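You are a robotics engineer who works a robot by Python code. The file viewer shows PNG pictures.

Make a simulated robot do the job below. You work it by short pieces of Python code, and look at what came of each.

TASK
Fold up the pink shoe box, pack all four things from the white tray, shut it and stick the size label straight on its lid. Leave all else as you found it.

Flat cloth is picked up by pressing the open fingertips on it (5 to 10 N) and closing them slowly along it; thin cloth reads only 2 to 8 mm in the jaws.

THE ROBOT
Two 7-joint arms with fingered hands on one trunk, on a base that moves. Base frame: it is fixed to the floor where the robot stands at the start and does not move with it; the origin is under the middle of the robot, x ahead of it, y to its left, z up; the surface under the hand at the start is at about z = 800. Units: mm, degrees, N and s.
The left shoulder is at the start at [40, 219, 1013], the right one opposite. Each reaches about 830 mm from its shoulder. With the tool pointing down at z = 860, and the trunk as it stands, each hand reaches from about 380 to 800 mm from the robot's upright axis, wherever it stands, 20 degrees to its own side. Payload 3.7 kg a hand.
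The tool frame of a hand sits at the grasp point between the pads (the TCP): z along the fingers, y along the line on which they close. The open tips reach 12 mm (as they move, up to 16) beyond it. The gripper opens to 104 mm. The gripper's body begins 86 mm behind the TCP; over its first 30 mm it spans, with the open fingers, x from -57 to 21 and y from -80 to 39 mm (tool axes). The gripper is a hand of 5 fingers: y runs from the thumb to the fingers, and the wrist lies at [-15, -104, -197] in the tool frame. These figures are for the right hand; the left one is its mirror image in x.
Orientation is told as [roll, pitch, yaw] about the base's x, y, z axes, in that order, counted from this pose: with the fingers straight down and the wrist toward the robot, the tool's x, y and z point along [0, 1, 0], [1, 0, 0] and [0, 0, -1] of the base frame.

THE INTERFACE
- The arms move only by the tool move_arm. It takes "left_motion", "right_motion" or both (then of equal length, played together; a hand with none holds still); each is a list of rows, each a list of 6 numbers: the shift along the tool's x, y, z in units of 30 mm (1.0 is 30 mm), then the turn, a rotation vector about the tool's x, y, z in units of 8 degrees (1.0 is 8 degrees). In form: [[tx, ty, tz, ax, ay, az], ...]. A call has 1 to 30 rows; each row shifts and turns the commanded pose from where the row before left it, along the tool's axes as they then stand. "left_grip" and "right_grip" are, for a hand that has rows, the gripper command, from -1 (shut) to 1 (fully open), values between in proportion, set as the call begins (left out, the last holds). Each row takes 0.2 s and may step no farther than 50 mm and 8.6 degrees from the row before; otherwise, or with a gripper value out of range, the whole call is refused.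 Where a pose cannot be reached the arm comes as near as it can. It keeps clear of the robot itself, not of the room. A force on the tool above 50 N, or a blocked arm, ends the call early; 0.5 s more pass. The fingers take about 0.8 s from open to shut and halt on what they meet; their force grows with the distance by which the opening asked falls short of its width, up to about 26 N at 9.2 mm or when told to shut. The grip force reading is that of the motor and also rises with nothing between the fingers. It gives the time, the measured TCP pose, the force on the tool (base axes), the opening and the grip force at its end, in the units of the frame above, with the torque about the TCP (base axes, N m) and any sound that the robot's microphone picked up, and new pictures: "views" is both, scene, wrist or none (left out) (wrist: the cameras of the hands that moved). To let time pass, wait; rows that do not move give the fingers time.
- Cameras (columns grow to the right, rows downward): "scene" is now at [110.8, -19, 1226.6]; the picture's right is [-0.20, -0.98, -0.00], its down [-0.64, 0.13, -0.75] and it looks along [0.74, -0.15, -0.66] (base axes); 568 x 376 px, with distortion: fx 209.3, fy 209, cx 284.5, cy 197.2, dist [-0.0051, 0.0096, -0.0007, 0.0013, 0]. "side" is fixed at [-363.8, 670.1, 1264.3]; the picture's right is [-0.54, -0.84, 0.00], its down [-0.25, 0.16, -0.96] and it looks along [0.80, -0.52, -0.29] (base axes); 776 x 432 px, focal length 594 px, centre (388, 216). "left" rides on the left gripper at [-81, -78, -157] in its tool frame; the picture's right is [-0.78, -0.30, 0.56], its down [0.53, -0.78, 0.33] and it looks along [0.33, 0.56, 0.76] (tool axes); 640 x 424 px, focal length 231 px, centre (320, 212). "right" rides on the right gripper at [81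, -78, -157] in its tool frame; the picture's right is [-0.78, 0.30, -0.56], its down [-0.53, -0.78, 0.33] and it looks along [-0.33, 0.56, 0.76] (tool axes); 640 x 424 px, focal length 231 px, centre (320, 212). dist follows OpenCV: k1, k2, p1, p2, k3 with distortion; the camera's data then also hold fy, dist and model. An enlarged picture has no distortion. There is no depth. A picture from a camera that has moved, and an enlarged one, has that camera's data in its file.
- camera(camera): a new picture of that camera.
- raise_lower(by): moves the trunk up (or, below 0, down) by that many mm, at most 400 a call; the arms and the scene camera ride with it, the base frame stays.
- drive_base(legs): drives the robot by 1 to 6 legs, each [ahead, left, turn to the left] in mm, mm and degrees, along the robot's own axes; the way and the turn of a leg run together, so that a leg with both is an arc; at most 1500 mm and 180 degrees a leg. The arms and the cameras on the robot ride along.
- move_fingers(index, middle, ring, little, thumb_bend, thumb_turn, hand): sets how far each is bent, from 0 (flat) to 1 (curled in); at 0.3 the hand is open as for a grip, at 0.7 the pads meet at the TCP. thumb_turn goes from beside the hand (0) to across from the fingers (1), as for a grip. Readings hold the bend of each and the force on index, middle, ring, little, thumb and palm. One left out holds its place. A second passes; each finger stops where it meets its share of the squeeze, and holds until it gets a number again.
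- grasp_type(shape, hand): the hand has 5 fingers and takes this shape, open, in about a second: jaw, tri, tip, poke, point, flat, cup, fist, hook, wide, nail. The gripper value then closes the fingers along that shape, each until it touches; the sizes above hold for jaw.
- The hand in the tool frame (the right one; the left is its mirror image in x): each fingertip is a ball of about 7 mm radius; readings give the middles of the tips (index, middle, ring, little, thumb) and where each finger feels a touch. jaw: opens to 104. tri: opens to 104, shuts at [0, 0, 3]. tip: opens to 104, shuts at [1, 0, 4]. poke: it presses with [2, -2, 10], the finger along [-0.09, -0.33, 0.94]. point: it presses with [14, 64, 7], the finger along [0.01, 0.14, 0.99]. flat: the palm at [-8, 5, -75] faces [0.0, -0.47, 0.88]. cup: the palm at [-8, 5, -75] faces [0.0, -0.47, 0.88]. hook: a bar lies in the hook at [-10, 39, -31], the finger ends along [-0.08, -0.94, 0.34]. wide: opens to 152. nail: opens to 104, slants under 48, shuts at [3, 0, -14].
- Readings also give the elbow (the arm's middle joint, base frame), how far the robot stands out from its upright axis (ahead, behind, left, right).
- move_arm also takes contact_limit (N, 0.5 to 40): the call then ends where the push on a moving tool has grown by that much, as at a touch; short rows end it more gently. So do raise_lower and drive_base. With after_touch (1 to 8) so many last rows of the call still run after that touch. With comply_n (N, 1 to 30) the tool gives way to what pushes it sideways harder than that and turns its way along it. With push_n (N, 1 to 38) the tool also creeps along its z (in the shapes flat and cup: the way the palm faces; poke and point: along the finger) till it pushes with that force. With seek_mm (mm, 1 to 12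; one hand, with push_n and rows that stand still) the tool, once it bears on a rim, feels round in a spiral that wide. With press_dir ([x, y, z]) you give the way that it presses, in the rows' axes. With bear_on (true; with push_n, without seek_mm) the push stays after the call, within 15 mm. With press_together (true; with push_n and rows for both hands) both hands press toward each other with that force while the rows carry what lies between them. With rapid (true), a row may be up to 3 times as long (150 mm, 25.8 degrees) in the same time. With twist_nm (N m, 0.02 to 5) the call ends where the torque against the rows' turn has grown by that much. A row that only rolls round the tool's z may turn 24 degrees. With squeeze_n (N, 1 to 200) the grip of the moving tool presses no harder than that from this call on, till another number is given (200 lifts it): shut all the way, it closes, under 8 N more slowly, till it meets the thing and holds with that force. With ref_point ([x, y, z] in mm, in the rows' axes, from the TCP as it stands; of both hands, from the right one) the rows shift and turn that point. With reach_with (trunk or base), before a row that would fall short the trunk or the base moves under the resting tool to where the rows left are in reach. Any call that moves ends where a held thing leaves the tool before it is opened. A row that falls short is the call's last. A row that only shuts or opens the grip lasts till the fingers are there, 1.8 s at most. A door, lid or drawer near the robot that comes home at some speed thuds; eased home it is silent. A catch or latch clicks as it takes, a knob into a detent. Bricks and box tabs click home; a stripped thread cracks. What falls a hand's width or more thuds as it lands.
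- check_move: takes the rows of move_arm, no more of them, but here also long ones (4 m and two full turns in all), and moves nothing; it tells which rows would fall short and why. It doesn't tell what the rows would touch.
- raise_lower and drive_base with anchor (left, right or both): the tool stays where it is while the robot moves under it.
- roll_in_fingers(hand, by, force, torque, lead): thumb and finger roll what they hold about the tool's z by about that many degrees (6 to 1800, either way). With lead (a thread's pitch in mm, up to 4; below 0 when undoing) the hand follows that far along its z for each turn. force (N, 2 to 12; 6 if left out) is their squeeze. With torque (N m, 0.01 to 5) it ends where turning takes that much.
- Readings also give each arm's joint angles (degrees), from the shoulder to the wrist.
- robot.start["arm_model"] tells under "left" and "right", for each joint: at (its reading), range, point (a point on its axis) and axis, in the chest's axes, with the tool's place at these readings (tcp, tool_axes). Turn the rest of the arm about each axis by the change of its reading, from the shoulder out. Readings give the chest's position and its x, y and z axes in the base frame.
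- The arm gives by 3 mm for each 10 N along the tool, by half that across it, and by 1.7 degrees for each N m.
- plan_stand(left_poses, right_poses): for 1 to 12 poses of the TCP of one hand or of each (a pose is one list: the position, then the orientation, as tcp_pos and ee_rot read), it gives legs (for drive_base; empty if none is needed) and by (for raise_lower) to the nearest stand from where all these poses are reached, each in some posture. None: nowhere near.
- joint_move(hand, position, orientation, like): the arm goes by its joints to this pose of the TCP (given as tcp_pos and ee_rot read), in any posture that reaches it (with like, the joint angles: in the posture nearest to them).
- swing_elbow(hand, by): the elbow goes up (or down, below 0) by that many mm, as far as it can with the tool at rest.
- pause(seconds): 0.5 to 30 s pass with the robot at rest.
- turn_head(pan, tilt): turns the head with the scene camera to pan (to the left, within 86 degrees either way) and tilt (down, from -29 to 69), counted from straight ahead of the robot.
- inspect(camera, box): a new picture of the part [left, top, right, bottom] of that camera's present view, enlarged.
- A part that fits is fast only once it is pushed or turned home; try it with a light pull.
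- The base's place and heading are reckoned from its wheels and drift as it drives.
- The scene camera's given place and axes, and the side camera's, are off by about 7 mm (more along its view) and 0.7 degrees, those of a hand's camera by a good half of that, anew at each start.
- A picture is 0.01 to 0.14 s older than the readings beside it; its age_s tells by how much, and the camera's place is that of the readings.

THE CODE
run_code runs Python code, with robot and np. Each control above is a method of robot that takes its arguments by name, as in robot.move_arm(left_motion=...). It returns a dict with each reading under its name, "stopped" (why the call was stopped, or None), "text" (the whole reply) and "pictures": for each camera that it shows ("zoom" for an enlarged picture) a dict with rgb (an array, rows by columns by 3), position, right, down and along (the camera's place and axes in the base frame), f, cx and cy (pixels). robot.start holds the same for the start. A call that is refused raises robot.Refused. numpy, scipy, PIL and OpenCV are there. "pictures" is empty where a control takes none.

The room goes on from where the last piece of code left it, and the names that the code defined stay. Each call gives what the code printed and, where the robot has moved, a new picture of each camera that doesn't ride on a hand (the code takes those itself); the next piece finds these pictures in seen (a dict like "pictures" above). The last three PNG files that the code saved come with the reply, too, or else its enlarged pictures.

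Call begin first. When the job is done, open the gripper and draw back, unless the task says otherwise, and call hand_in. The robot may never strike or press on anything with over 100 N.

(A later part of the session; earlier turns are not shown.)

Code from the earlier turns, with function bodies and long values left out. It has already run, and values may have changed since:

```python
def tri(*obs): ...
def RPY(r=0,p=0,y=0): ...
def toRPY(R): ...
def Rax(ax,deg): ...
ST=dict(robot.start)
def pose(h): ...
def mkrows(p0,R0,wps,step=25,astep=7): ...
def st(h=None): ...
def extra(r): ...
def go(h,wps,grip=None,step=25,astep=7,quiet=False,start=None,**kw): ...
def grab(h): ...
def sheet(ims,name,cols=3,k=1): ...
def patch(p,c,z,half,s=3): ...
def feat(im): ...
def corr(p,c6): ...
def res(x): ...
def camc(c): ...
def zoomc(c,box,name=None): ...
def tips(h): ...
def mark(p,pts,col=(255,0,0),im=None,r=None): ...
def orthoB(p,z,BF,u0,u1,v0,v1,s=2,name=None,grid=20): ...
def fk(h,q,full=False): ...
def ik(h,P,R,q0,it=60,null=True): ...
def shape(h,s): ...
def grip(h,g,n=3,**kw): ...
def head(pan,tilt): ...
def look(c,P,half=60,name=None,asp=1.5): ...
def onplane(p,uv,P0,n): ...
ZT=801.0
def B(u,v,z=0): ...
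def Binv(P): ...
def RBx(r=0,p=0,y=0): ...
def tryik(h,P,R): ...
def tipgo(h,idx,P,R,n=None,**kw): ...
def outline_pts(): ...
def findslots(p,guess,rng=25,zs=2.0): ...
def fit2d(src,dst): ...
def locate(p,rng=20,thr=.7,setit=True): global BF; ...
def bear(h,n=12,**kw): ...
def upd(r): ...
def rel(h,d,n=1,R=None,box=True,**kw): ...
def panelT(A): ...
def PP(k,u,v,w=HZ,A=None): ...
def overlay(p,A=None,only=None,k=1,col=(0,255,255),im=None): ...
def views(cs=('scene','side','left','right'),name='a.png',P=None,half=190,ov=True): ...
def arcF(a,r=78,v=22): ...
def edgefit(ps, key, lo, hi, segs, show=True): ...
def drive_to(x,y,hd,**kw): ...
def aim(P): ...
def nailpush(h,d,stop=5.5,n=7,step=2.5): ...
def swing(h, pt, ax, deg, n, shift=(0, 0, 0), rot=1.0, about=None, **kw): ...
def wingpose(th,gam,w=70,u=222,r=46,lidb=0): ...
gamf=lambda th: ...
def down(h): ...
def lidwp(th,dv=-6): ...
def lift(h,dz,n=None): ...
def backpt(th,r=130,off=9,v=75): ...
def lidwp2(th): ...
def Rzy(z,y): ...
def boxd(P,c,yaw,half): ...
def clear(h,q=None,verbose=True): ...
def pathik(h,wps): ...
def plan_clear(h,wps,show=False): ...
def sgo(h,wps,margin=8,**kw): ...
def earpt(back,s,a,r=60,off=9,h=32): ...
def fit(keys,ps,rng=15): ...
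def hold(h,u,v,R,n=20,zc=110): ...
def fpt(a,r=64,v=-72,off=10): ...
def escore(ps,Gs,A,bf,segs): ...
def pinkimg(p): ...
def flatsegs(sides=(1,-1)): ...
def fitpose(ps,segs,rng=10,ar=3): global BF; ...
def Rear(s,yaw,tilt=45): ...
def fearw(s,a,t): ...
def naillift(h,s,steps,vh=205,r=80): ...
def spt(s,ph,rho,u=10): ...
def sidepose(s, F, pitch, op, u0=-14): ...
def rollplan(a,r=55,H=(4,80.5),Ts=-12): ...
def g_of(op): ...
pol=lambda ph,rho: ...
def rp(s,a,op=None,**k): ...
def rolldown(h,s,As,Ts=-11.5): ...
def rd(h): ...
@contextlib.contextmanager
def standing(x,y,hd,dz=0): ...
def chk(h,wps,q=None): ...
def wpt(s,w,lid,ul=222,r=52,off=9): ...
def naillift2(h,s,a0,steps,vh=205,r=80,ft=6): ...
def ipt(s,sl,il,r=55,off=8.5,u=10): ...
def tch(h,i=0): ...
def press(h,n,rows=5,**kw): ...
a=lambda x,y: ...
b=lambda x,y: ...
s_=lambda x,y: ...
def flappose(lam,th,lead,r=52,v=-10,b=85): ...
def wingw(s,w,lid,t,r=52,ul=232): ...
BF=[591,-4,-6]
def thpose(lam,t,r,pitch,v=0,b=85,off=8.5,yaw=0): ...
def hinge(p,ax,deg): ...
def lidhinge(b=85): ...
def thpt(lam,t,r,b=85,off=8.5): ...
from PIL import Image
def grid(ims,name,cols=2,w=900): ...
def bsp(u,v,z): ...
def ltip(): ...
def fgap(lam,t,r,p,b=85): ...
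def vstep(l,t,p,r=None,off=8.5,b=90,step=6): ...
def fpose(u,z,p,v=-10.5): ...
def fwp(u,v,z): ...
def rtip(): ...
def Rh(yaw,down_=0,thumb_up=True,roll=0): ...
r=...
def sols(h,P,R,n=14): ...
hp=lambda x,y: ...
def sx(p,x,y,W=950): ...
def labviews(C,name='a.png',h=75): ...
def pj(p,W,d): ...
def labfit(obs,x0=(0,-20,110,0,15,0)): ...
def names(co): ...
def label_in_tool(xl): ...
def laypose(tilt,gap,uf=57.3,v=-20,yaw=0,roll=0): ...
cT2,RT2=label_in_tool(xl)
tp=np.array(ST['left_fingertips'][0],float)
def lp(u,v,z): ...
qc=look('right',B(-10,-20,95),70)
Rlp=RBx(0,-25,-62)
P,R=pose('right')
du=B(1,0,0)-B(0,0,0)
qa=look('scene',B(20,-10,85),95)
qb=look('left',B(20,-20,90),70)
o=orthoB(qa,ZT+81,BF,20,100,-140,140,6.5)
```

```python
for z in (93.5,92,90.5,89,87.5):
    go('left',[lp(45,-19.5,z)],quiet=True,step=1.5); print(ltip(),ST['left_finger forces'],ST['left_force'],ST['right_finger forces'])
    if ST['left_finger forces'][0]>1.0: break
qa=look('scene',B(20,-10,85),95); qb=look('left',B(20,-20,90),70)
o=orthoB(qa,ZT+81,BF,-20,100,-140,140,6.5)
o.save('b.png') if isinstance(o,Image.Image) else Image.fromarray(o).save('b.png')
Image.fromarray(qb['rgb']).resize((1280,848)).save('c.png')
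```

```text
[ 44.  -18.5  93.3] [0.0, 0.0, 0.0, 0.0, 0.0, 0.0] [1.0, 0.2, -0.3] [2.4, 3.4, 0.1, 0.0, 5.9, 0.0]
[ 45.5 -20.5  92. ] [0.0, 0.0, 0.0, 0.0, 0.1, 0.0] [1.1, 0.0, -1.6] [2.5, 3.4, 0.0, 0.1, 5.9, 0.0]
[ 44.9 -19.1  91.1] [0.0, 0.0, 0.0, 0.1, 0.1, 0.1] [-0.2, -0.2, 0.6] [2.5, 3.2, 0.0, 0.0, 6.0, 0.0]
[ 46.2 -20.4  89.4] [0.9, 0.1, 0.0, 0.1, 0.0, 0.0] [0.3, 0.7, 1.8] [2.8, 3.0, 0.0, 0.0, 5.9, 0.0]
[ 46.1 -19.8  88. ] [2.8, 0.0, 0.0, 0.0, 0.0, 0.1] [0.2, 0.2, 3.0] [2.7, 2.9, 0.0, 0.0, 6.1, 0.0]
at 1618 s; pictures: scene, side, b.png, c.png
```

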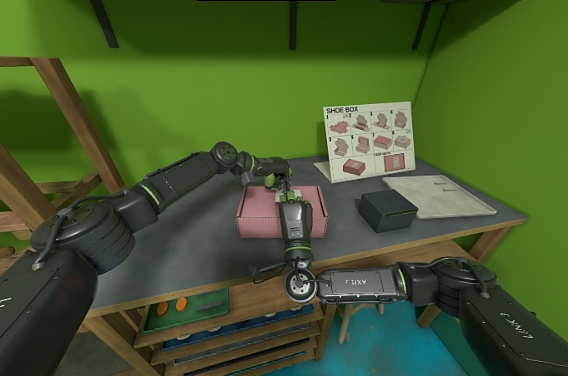

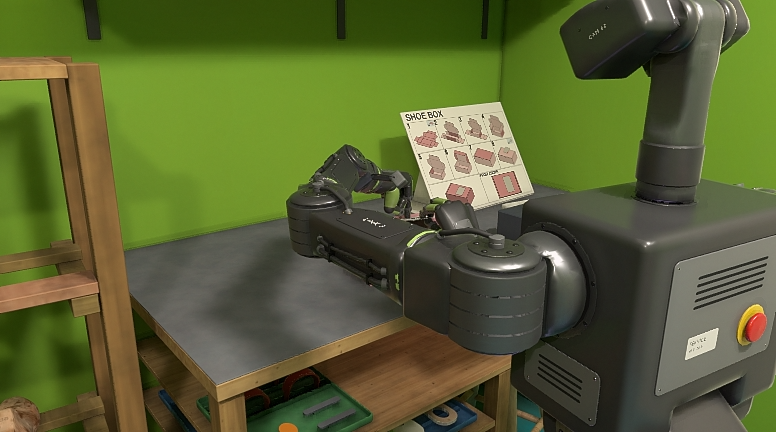

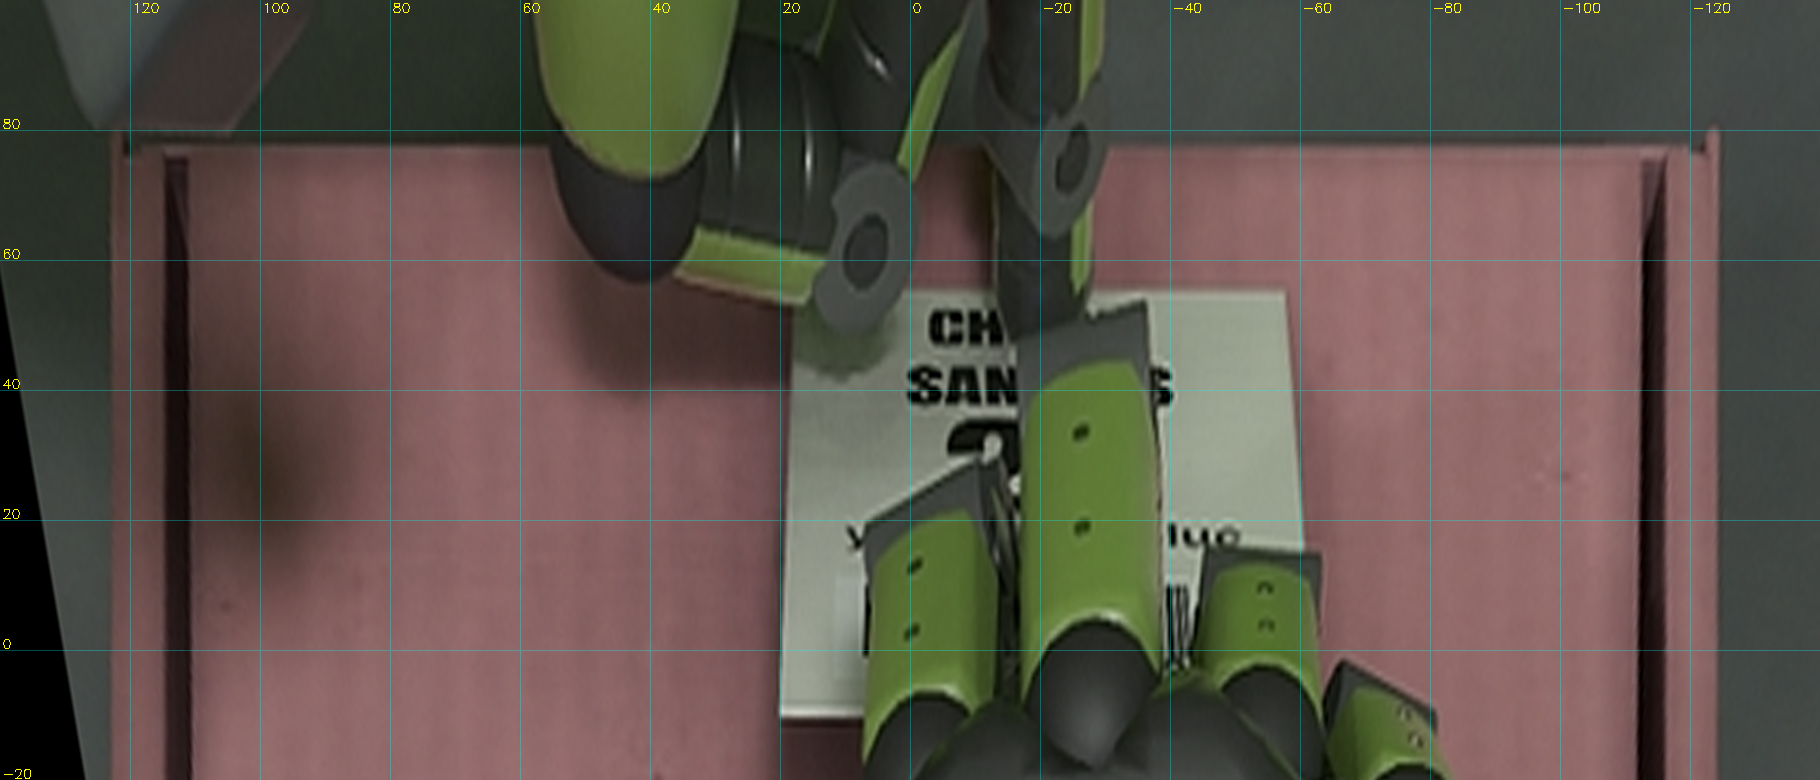

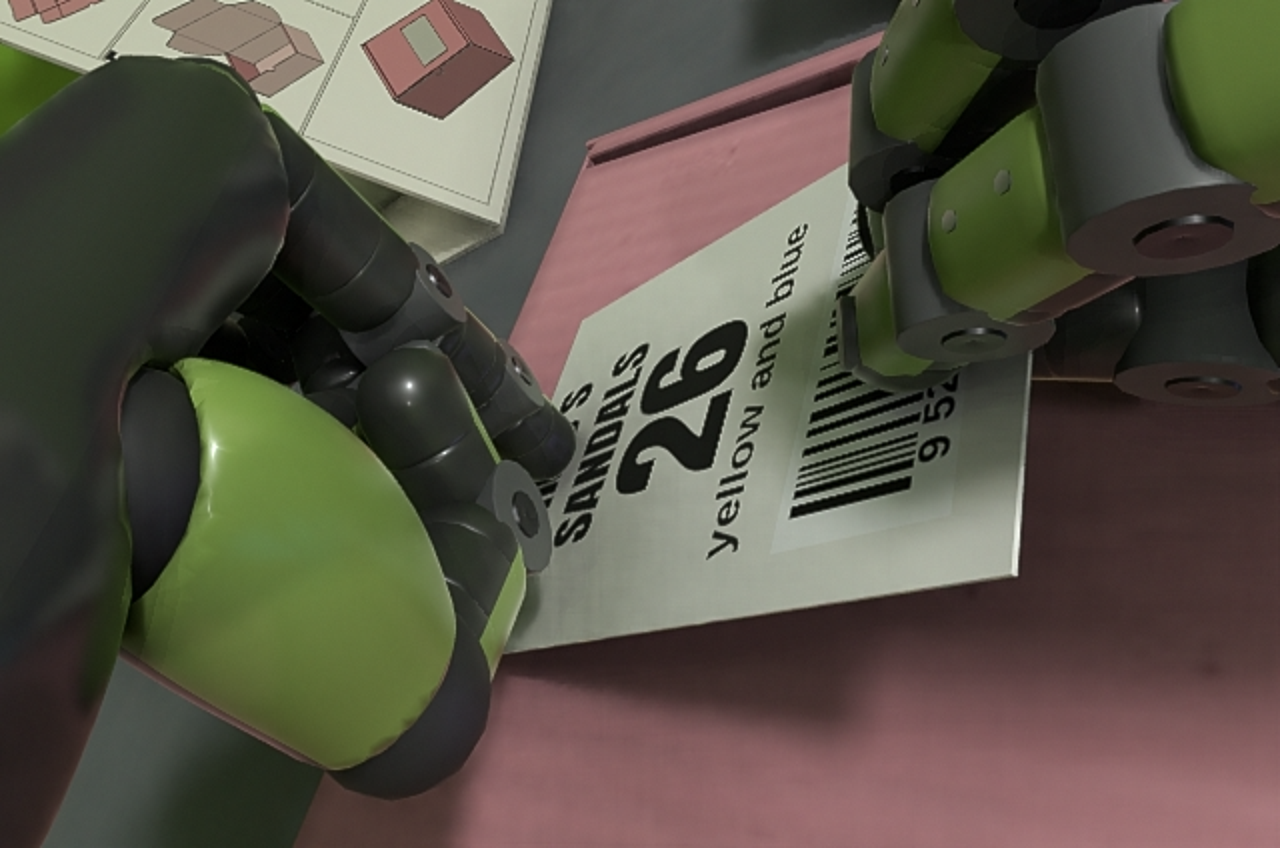

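```python
press('left',2.5,rows=4,bear_on=True); print(ltip(),ST['left_finger forces'],ST['left_force'])
grip('right',g_of(8),5,squeeze_n=200); print(ST['right_opening'],ST['right_finger forces'],ST['right_force'],ST['right_fingertips'],ST['left_finger forces'])
P0,R0=pose('right'); ez3=np.array([0,0,1.])
go('right',[(P0-8*du,R0)],quiet=True,step=1.5); print(ST['right_finger forces'],ST['left_finger forces'],ltip())
qa=look('scene',B(0,-10,85),95); qb=look('left',B(0,-20,90),80)
grid([qa['rgb'],qb['rgb'],look('right',B(-40,-20,95),70)['rgb'],orthoB(qa,ZT+81,BF,-90,90,-135,135,4)],'a.png',2,950)
```

```text
2.5 [ 44.8 -19.9  89.2] [ 44.6 -20.6  84.4] [0.9, 0.1, 3.4] [3.0, 0.0, 0.0, 0.1, 0.0, 0.0]
[ 44.8 -19.9  89.2] [3.0, 0.0, 0.0, 0.1, 0.0, 0.0] [0.9, 0.1, 3.4]
7.5 [0.0, 0.0, 0.1, 0.0, 0.4, 0.0] [0.0, 0.1, -0.3] [[8.8, 9.7, 3.2], [-8.8, 9.3, 5.4], [-25.6, -4.0, -64.5], [-37.5, -5.6, -71.3], [1.3, -11.3, 2.7]] [2.7, 0.0, 0.0, 0.0, 0.0, 0.0]
[0.0, 0.0, 0.0, 0.0, 0.2, 0.1] [1.8, 0.0, 0.0, 0.0, 0.0, 0.0] [ 44.5 -19.7  89.3]
at 1623 s; pictures: scene, side, a.png
```

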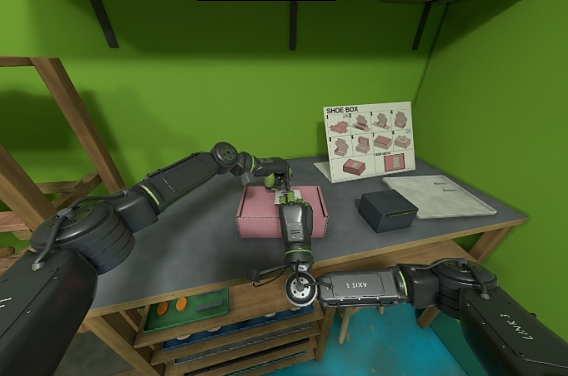

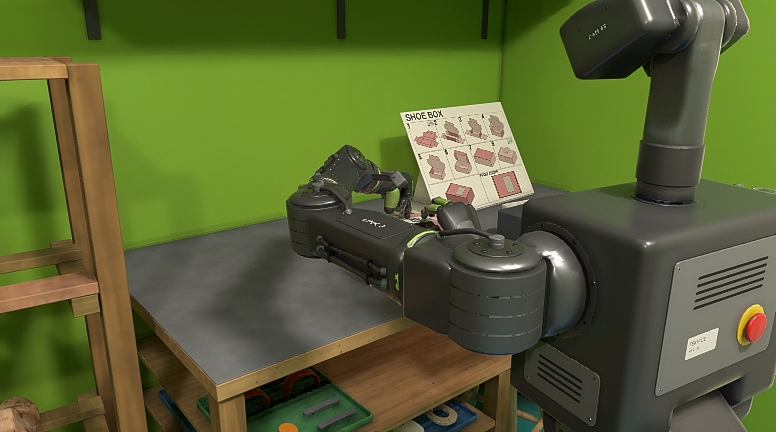

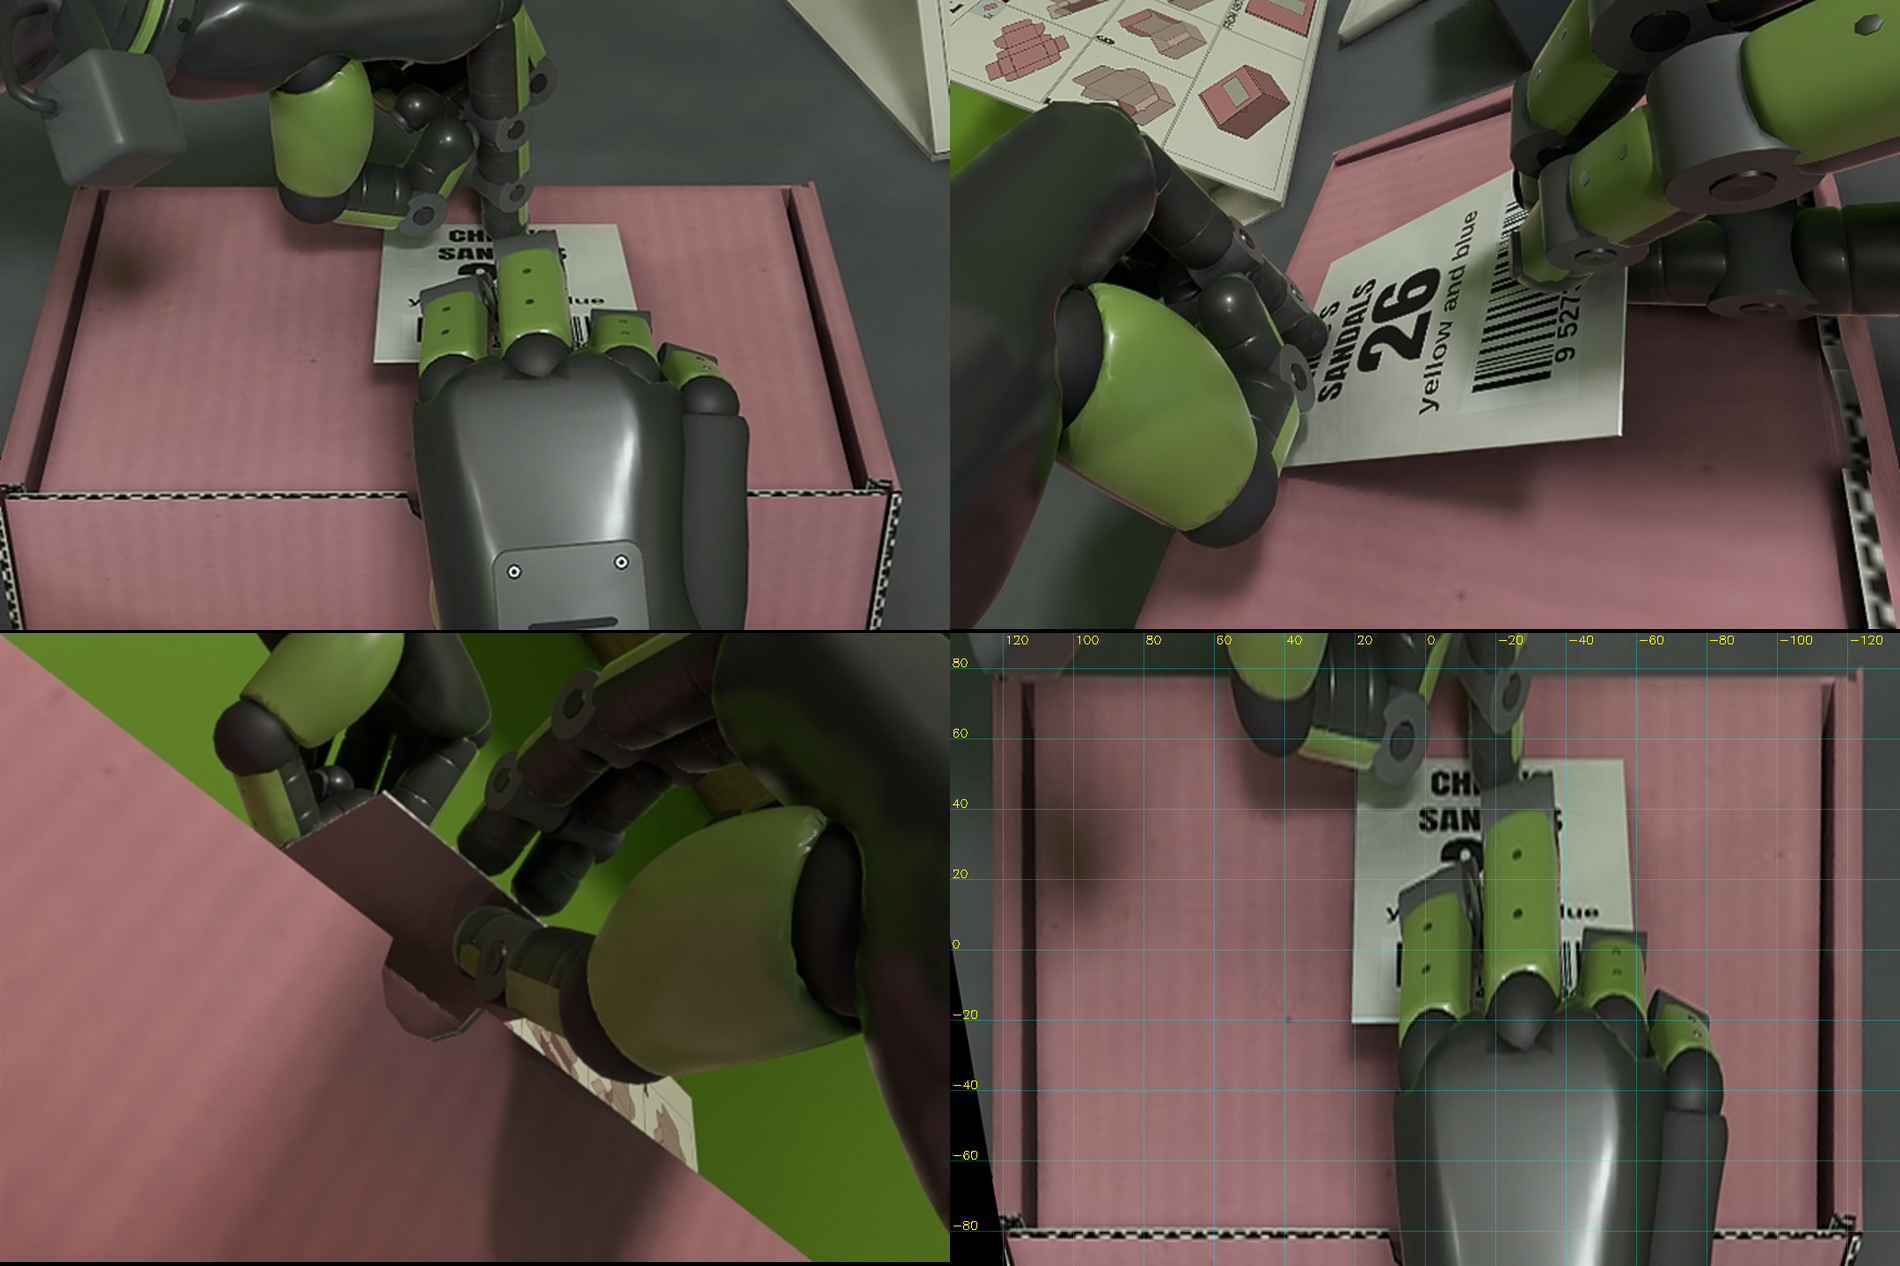

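```python
for d_,z_ in ((14,-1),(20,-3),(27,-4),(40,-2)):
    go('right',[(P0-d_*du+z_*ez3,R0)],quiet=True,step=1.5); print(d_,ST['right_finger forces'],ST['left_finger forces'],ltip(),[l for l in ST.get('text','').split('\n') if 'sound' in l.lower()])
go('right',[(P0-75*du+15*ez3,R0)],quiet=True,step=8)
qa=look('scene',B(0,-10,85),95); qb=look('left',B(0,-20,80),90)
grid([qa['rgb'],qb['rgb'],orthoB(qb,ZT+79,BF,-90,90,-135,135,4),orthoB(qa,ZT+79,BF,-90,90,-135,135,4)],'a.png',2,950)
```

```text
14 [0.1, 0.0, 0.0, 0.0, 0.2, 0.1] [2.6, 0.0, 0.1, 0.0, 0.0, 0.0] [ 44.7 -20.1  89. ] []
20 [0.0, 0.0, 0.1, 0.0, 0.2, 0.0] [1.9, 0.0, 0.0, 0.0, 0.0, 0.0] [ 44.9 -19.6  87.3] []
27 [0.0, 0.1, 0.0, 0.0, 0.0, 0.1] [0.9, 0.1, 0.1, 0.1, 0.0, 0.0] [ 45.2 -21.   84.9] []
40 [0.0, 0.1, 0.0, 0.0, 0.0, 0.0] [2.6, 0.0, 0.0, 0.1, 0.0, 0.0] [ 45.1 -21.1  85.6] []
at 1631 s; pictures: scene, side, a.png
```

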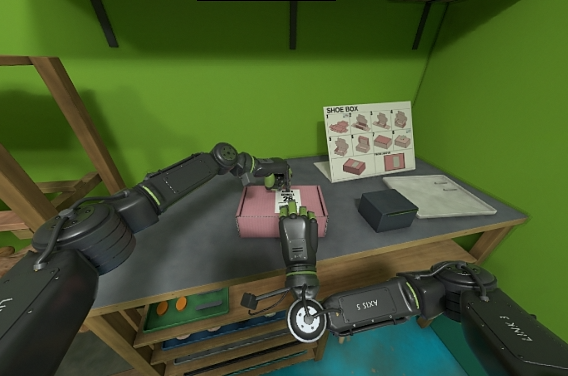

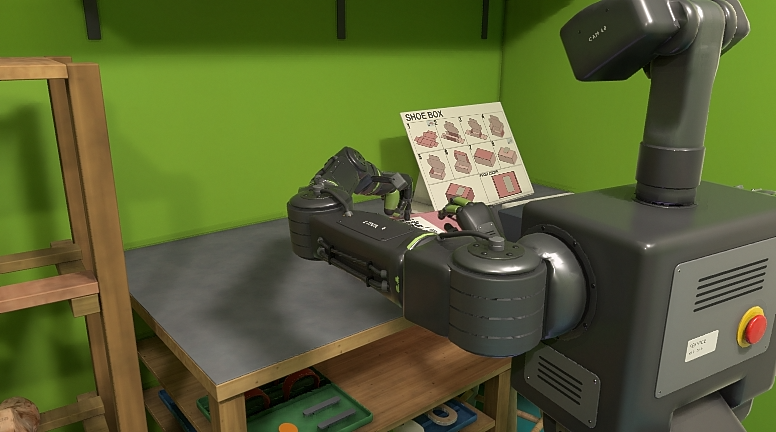

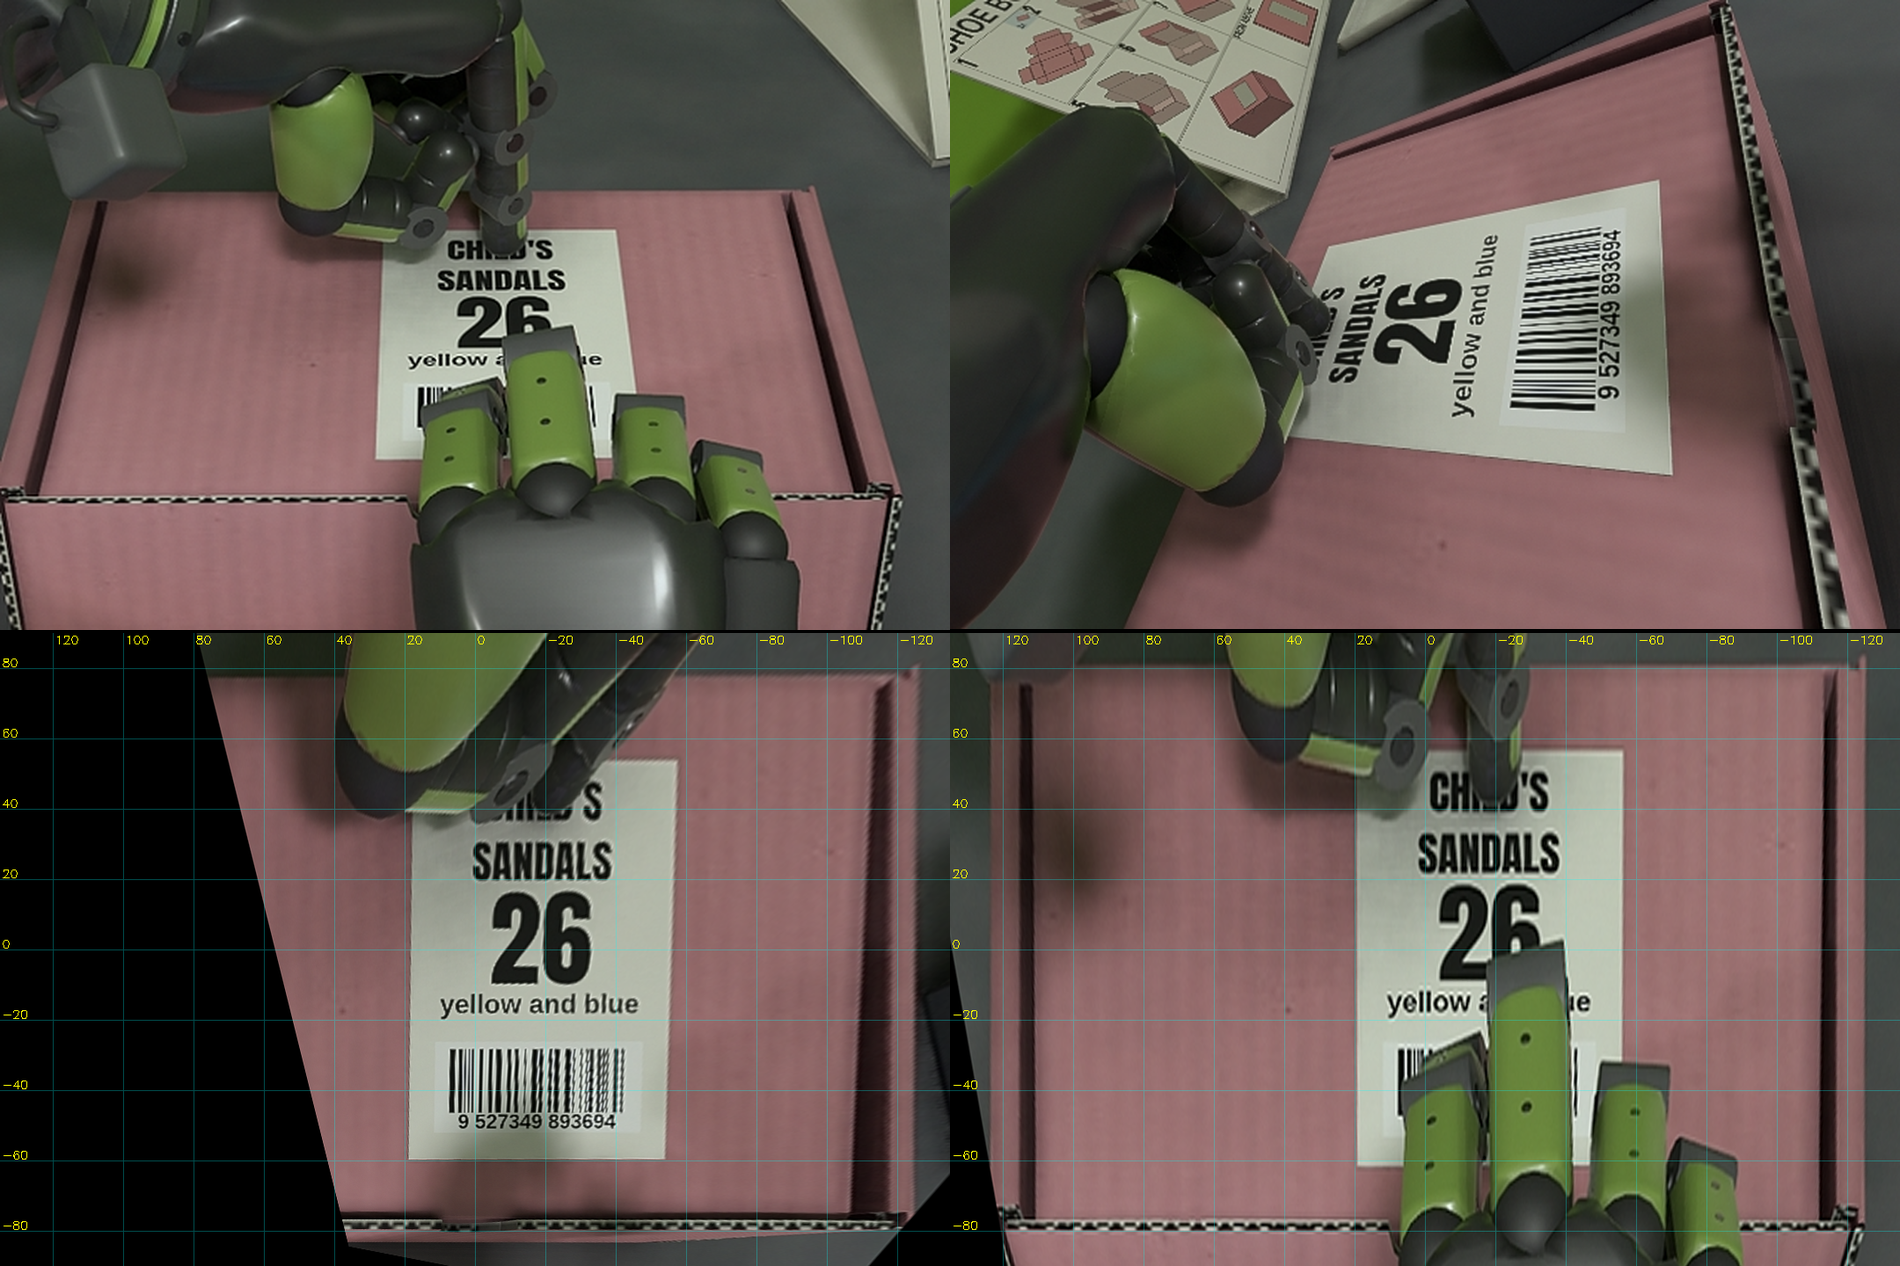

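```python
press('left',8,rows=6); 
P,R=pose('left'); go('left',[lp(45,-20,100)],quiet=True,step=5)
sgo('right',[(B(-110,-120,150),Rh(-5,15,False)),(B(-100,-260,170),Rh(0,20,False))])
def dab(u,v,n=8):
    go('left',[lp(u,v,98)],quiet=True,step=12)
    go('left',[lp(u,v,88.5+0.03*(u-45))],quiet=True,step=4)
    r=robot.move_arm(left_motion=[[0]*6]*8,push_n=n,press_dir=[float(x) for x in down('left')]); upd(r)
    print((u,v),ltip(),ST['left_finger forces'],ST['left_force'],r['stopped'],[l for l in r['text'].split('\n') if 'sound' in l.lower()])
    lift('left',16)
dab(0,-19,10)
print(r['text'][:600])
```

```text
8 [ 44.9 -18.8  84.8] [ 46.3 -24.6  78. ] [-0.5, 1.5, 8.1] [8.2, 0.1, 0.0, 0.1, 0.0, 0.0]
L [646.7 -31.4 900.3] [  0.  -25.1 -69.5] F [-0.5  0.   0.3] op 0.2 ff [0.  0.  0.  0.1 0.  0. ] J [ 90  12 -84  48 127 -44 -47]
   err [-0.2  2.2  4. ] 0.4
(0, -19) [  0.8 -21.1  83.8] [9.9, 0.0, 0.0, 0.1, 0.0, 0.0] [-0.7, 1.6, 9.2] None []
L [601.1 -22.1 901.2] [ -0.4 -25.2 -68.7] F [ 0.6 -0.1  1.1] op 0.2 ff [0.  0.1 0.  0.1 0.  0. ] J [ 91  21 -88  68 120 -36 -34]
   err [ 0.7 -2.3  8.2] 0.6
legs: []
by: 0.0
at 1642 s; pictures: scene, side
```

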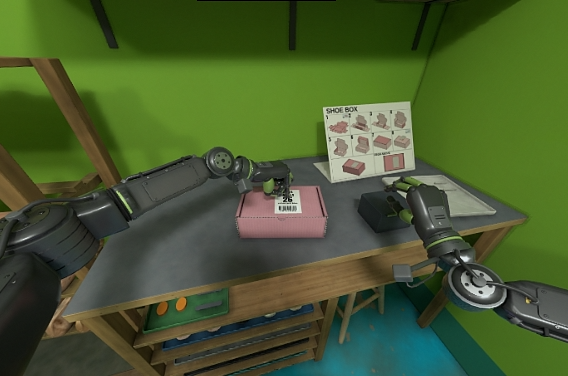

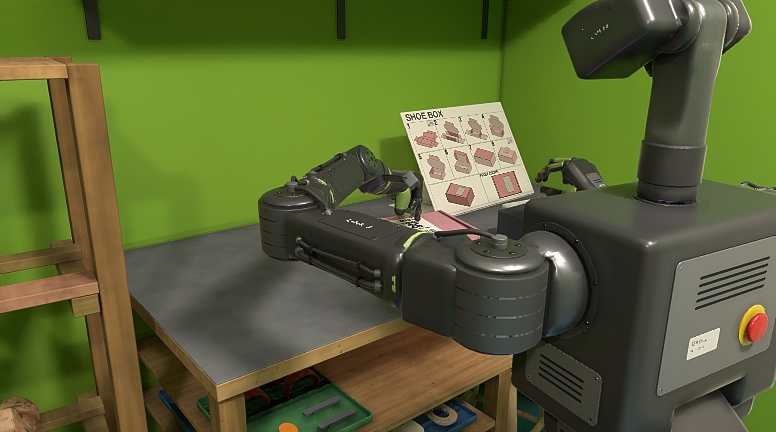

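```python
import io,contextlib
def dab(u,v,n=8):
    with contextlib.redirect_stdout(io.StringIO()):
        go('left',[lp(u,v,98)],quiet=True,step=12)
        go('left',[lp(u,v,87.5+0.03*(u-45))],quiet=True,step=4)
    r=robot.move_arm(left_motion=[[0]*6]*7,push_n=n,press_dir=[float(x) for x in down('left')]); upd(r)
    print((u,v),ltip(),ST['left_finger forces'],ST['left_force'],r['stopped'],[l for l in r['text'].split('\n') if 'sound' in l.lower()])
    with contextlib.redirect_stdout(io.StringIO()): lift('left',12)
for u,v in [(-25,-18),(-48,-18),(-48,9),(-48,-45),(-15,-45),(15,-45),(45,-45),(22,-18),(45,9),(15,9),(-15,9)]: dab(u,v,8)
go('left',[lp(0,40,150),lp(20,90,190)],quiet=True)
qa=look('scene',B(0,0,75),110); qb=look('left',B(0,0,80),150)
grid([qa['rgb'],qb['rgb'],orthoB(qb,ZT+79,BF,-90,90,-135,135,4),orthoB(qa,ZT+79,BF,-90,90,-135,135,4)],'a.png',2,950)
```

```text
(-25, -18) [-24.3 -20.1  83.6] [8.5, 0.0, 0.1, 0.1, 0.1, 0.1] [-2.2, 1.5, 8.8] None []
(-48, -18) [-48.1 -19.4  83. ] [7.5, 0.0, 0.0, 0.0, 0.0, 0.0] [-0.9, 1.4, 7.8] None []
(-48, 9) [-47.6   7.4  83. ] [8.3, 0.1, 0.0, 0.0, 0.0, 0.0] [-1.2, 0.8, 8.1] None []
(-48, -45) [-46.8 -45.9  82.1] [8.7, 0.0, 0.0, 0.0, 0.1, 0.0] [-0.4, 0.3, 9.1] None []
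(-15, -45) [-14.1 -46.   84.5] [8.6, 0.1, 0.0, 0.1, 0.1, 0.1] [-0.3, 0.9, 8.4] None []
(15, -45) [ 16.1 -43.3  83.1] [7.8, 0.0, 0.0, 0.1, 0.0, 0.0] [0.4, 0.4, 8.3] None []
(45, -45) [ 44.3 -46.1  85.2] [8.9, 0.0, 0.1, 0.0, 0.0, 0.0] [-0.7, 1.7, 8.8] None []
(22, -18) [ 21.5 -18.   82.8] [6.9, 0.1, 0.0, 0.0, 0.1, 0.0] [-0.9, 0.5, 6.9] None []
(45, 9) [45.3  7.8 85.4] [8.0, 0.1, 0.1, 0.0, 0.0, 0.0] [-1.7, 2.3, 7.6] None []
(15, 9) [16.   8.3 84.3] [8.4, 0.1, 0.1, 0.1, 0.0, 0.0] [0.0, -0.1, 8.8] None []
(-15, 9) [-13.3   7.9  82.1] [7.9, 0.1, 0.1, 0.1, 0.1, 0.0] [-1.9, 1.1, 8.5] None []
at 1698 s; pictures: scene, side, a.png
```

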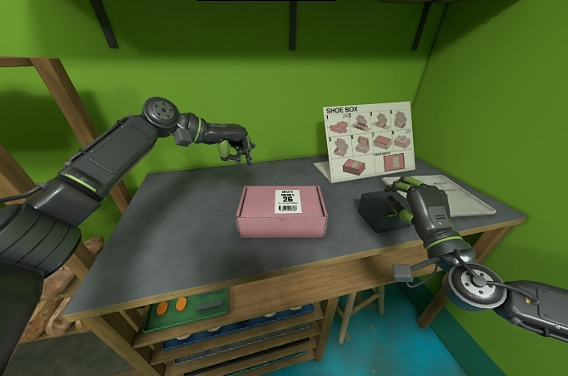

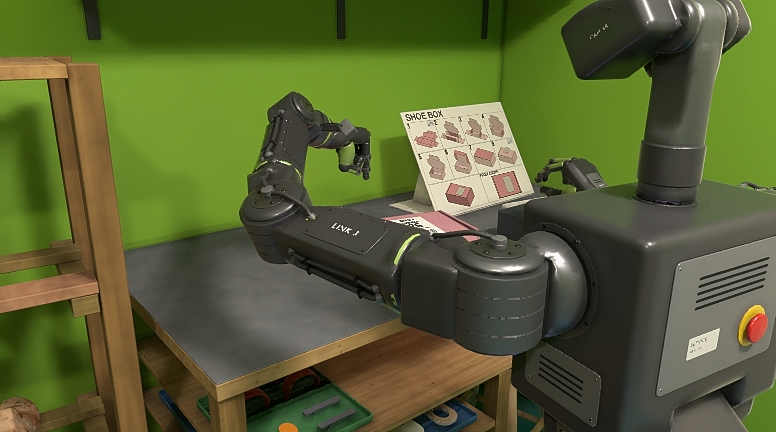

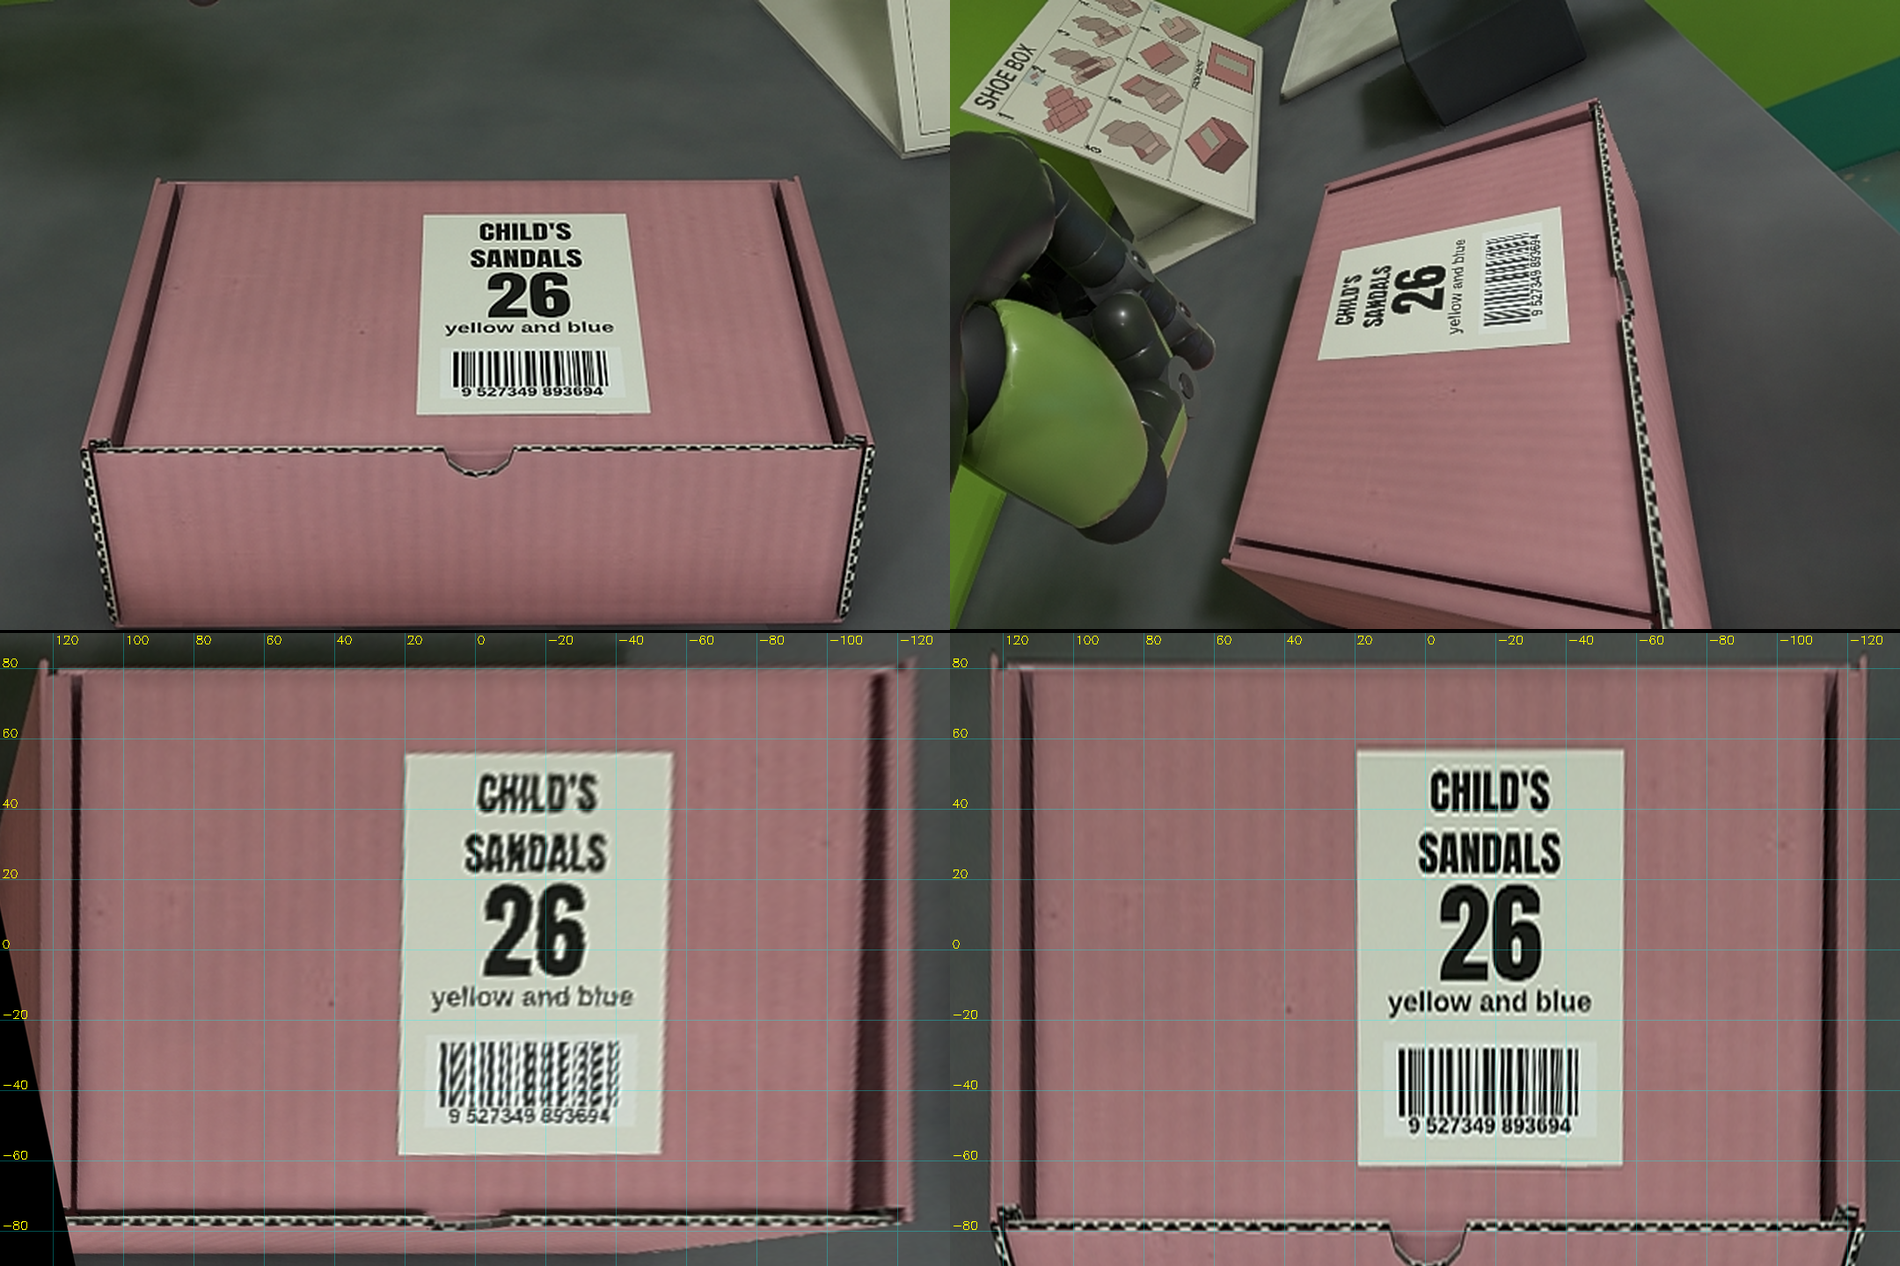

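```python
sgo('left',[(B(-40,170,230),RBx(0,-28,-45))])
sgo('right',[(np.array([500,-290,1000.]),Rh(0,25,False))])
shape('left','jaw'); grip('left',1,4); shape('right','jaw'); grip('right',1,4)
drive_to(-110,40,-3)
upd(robot.pause(seconds=15))
print(pose('left')[0],pose('right')[0],ST['left_opening'],ST['right_opening'],ST['left_force'],ST['right_force'])
head(-10,30)
grid([look('scene',B(0,0,60),130)['rgb'],look('side',B(0,-60,60),190)['rgb'],look('left',B(0,0,60),170)['rgb'],look('scene',np.array([650,-450,850.]),260)['rgb']],'a.png',2,950)
Image.fromarray(robot.start['pictures']['side']['rgb']).save('b.png') if 'side' in robot.start['pictures'] else None
```

```text
base [-110.4, 38.9, -3.5] out [659.0, 418.0, 519.0, 602.0]
[ 486.9  144.8 1029.3] [ 403.7 -314.2 1000.7] 102.1 96.5 [0.4, 0.0, -0.3] [0.4, 0.6, 0.2]
at 1724 s; pictures: scene, side, a.png, b.png
```

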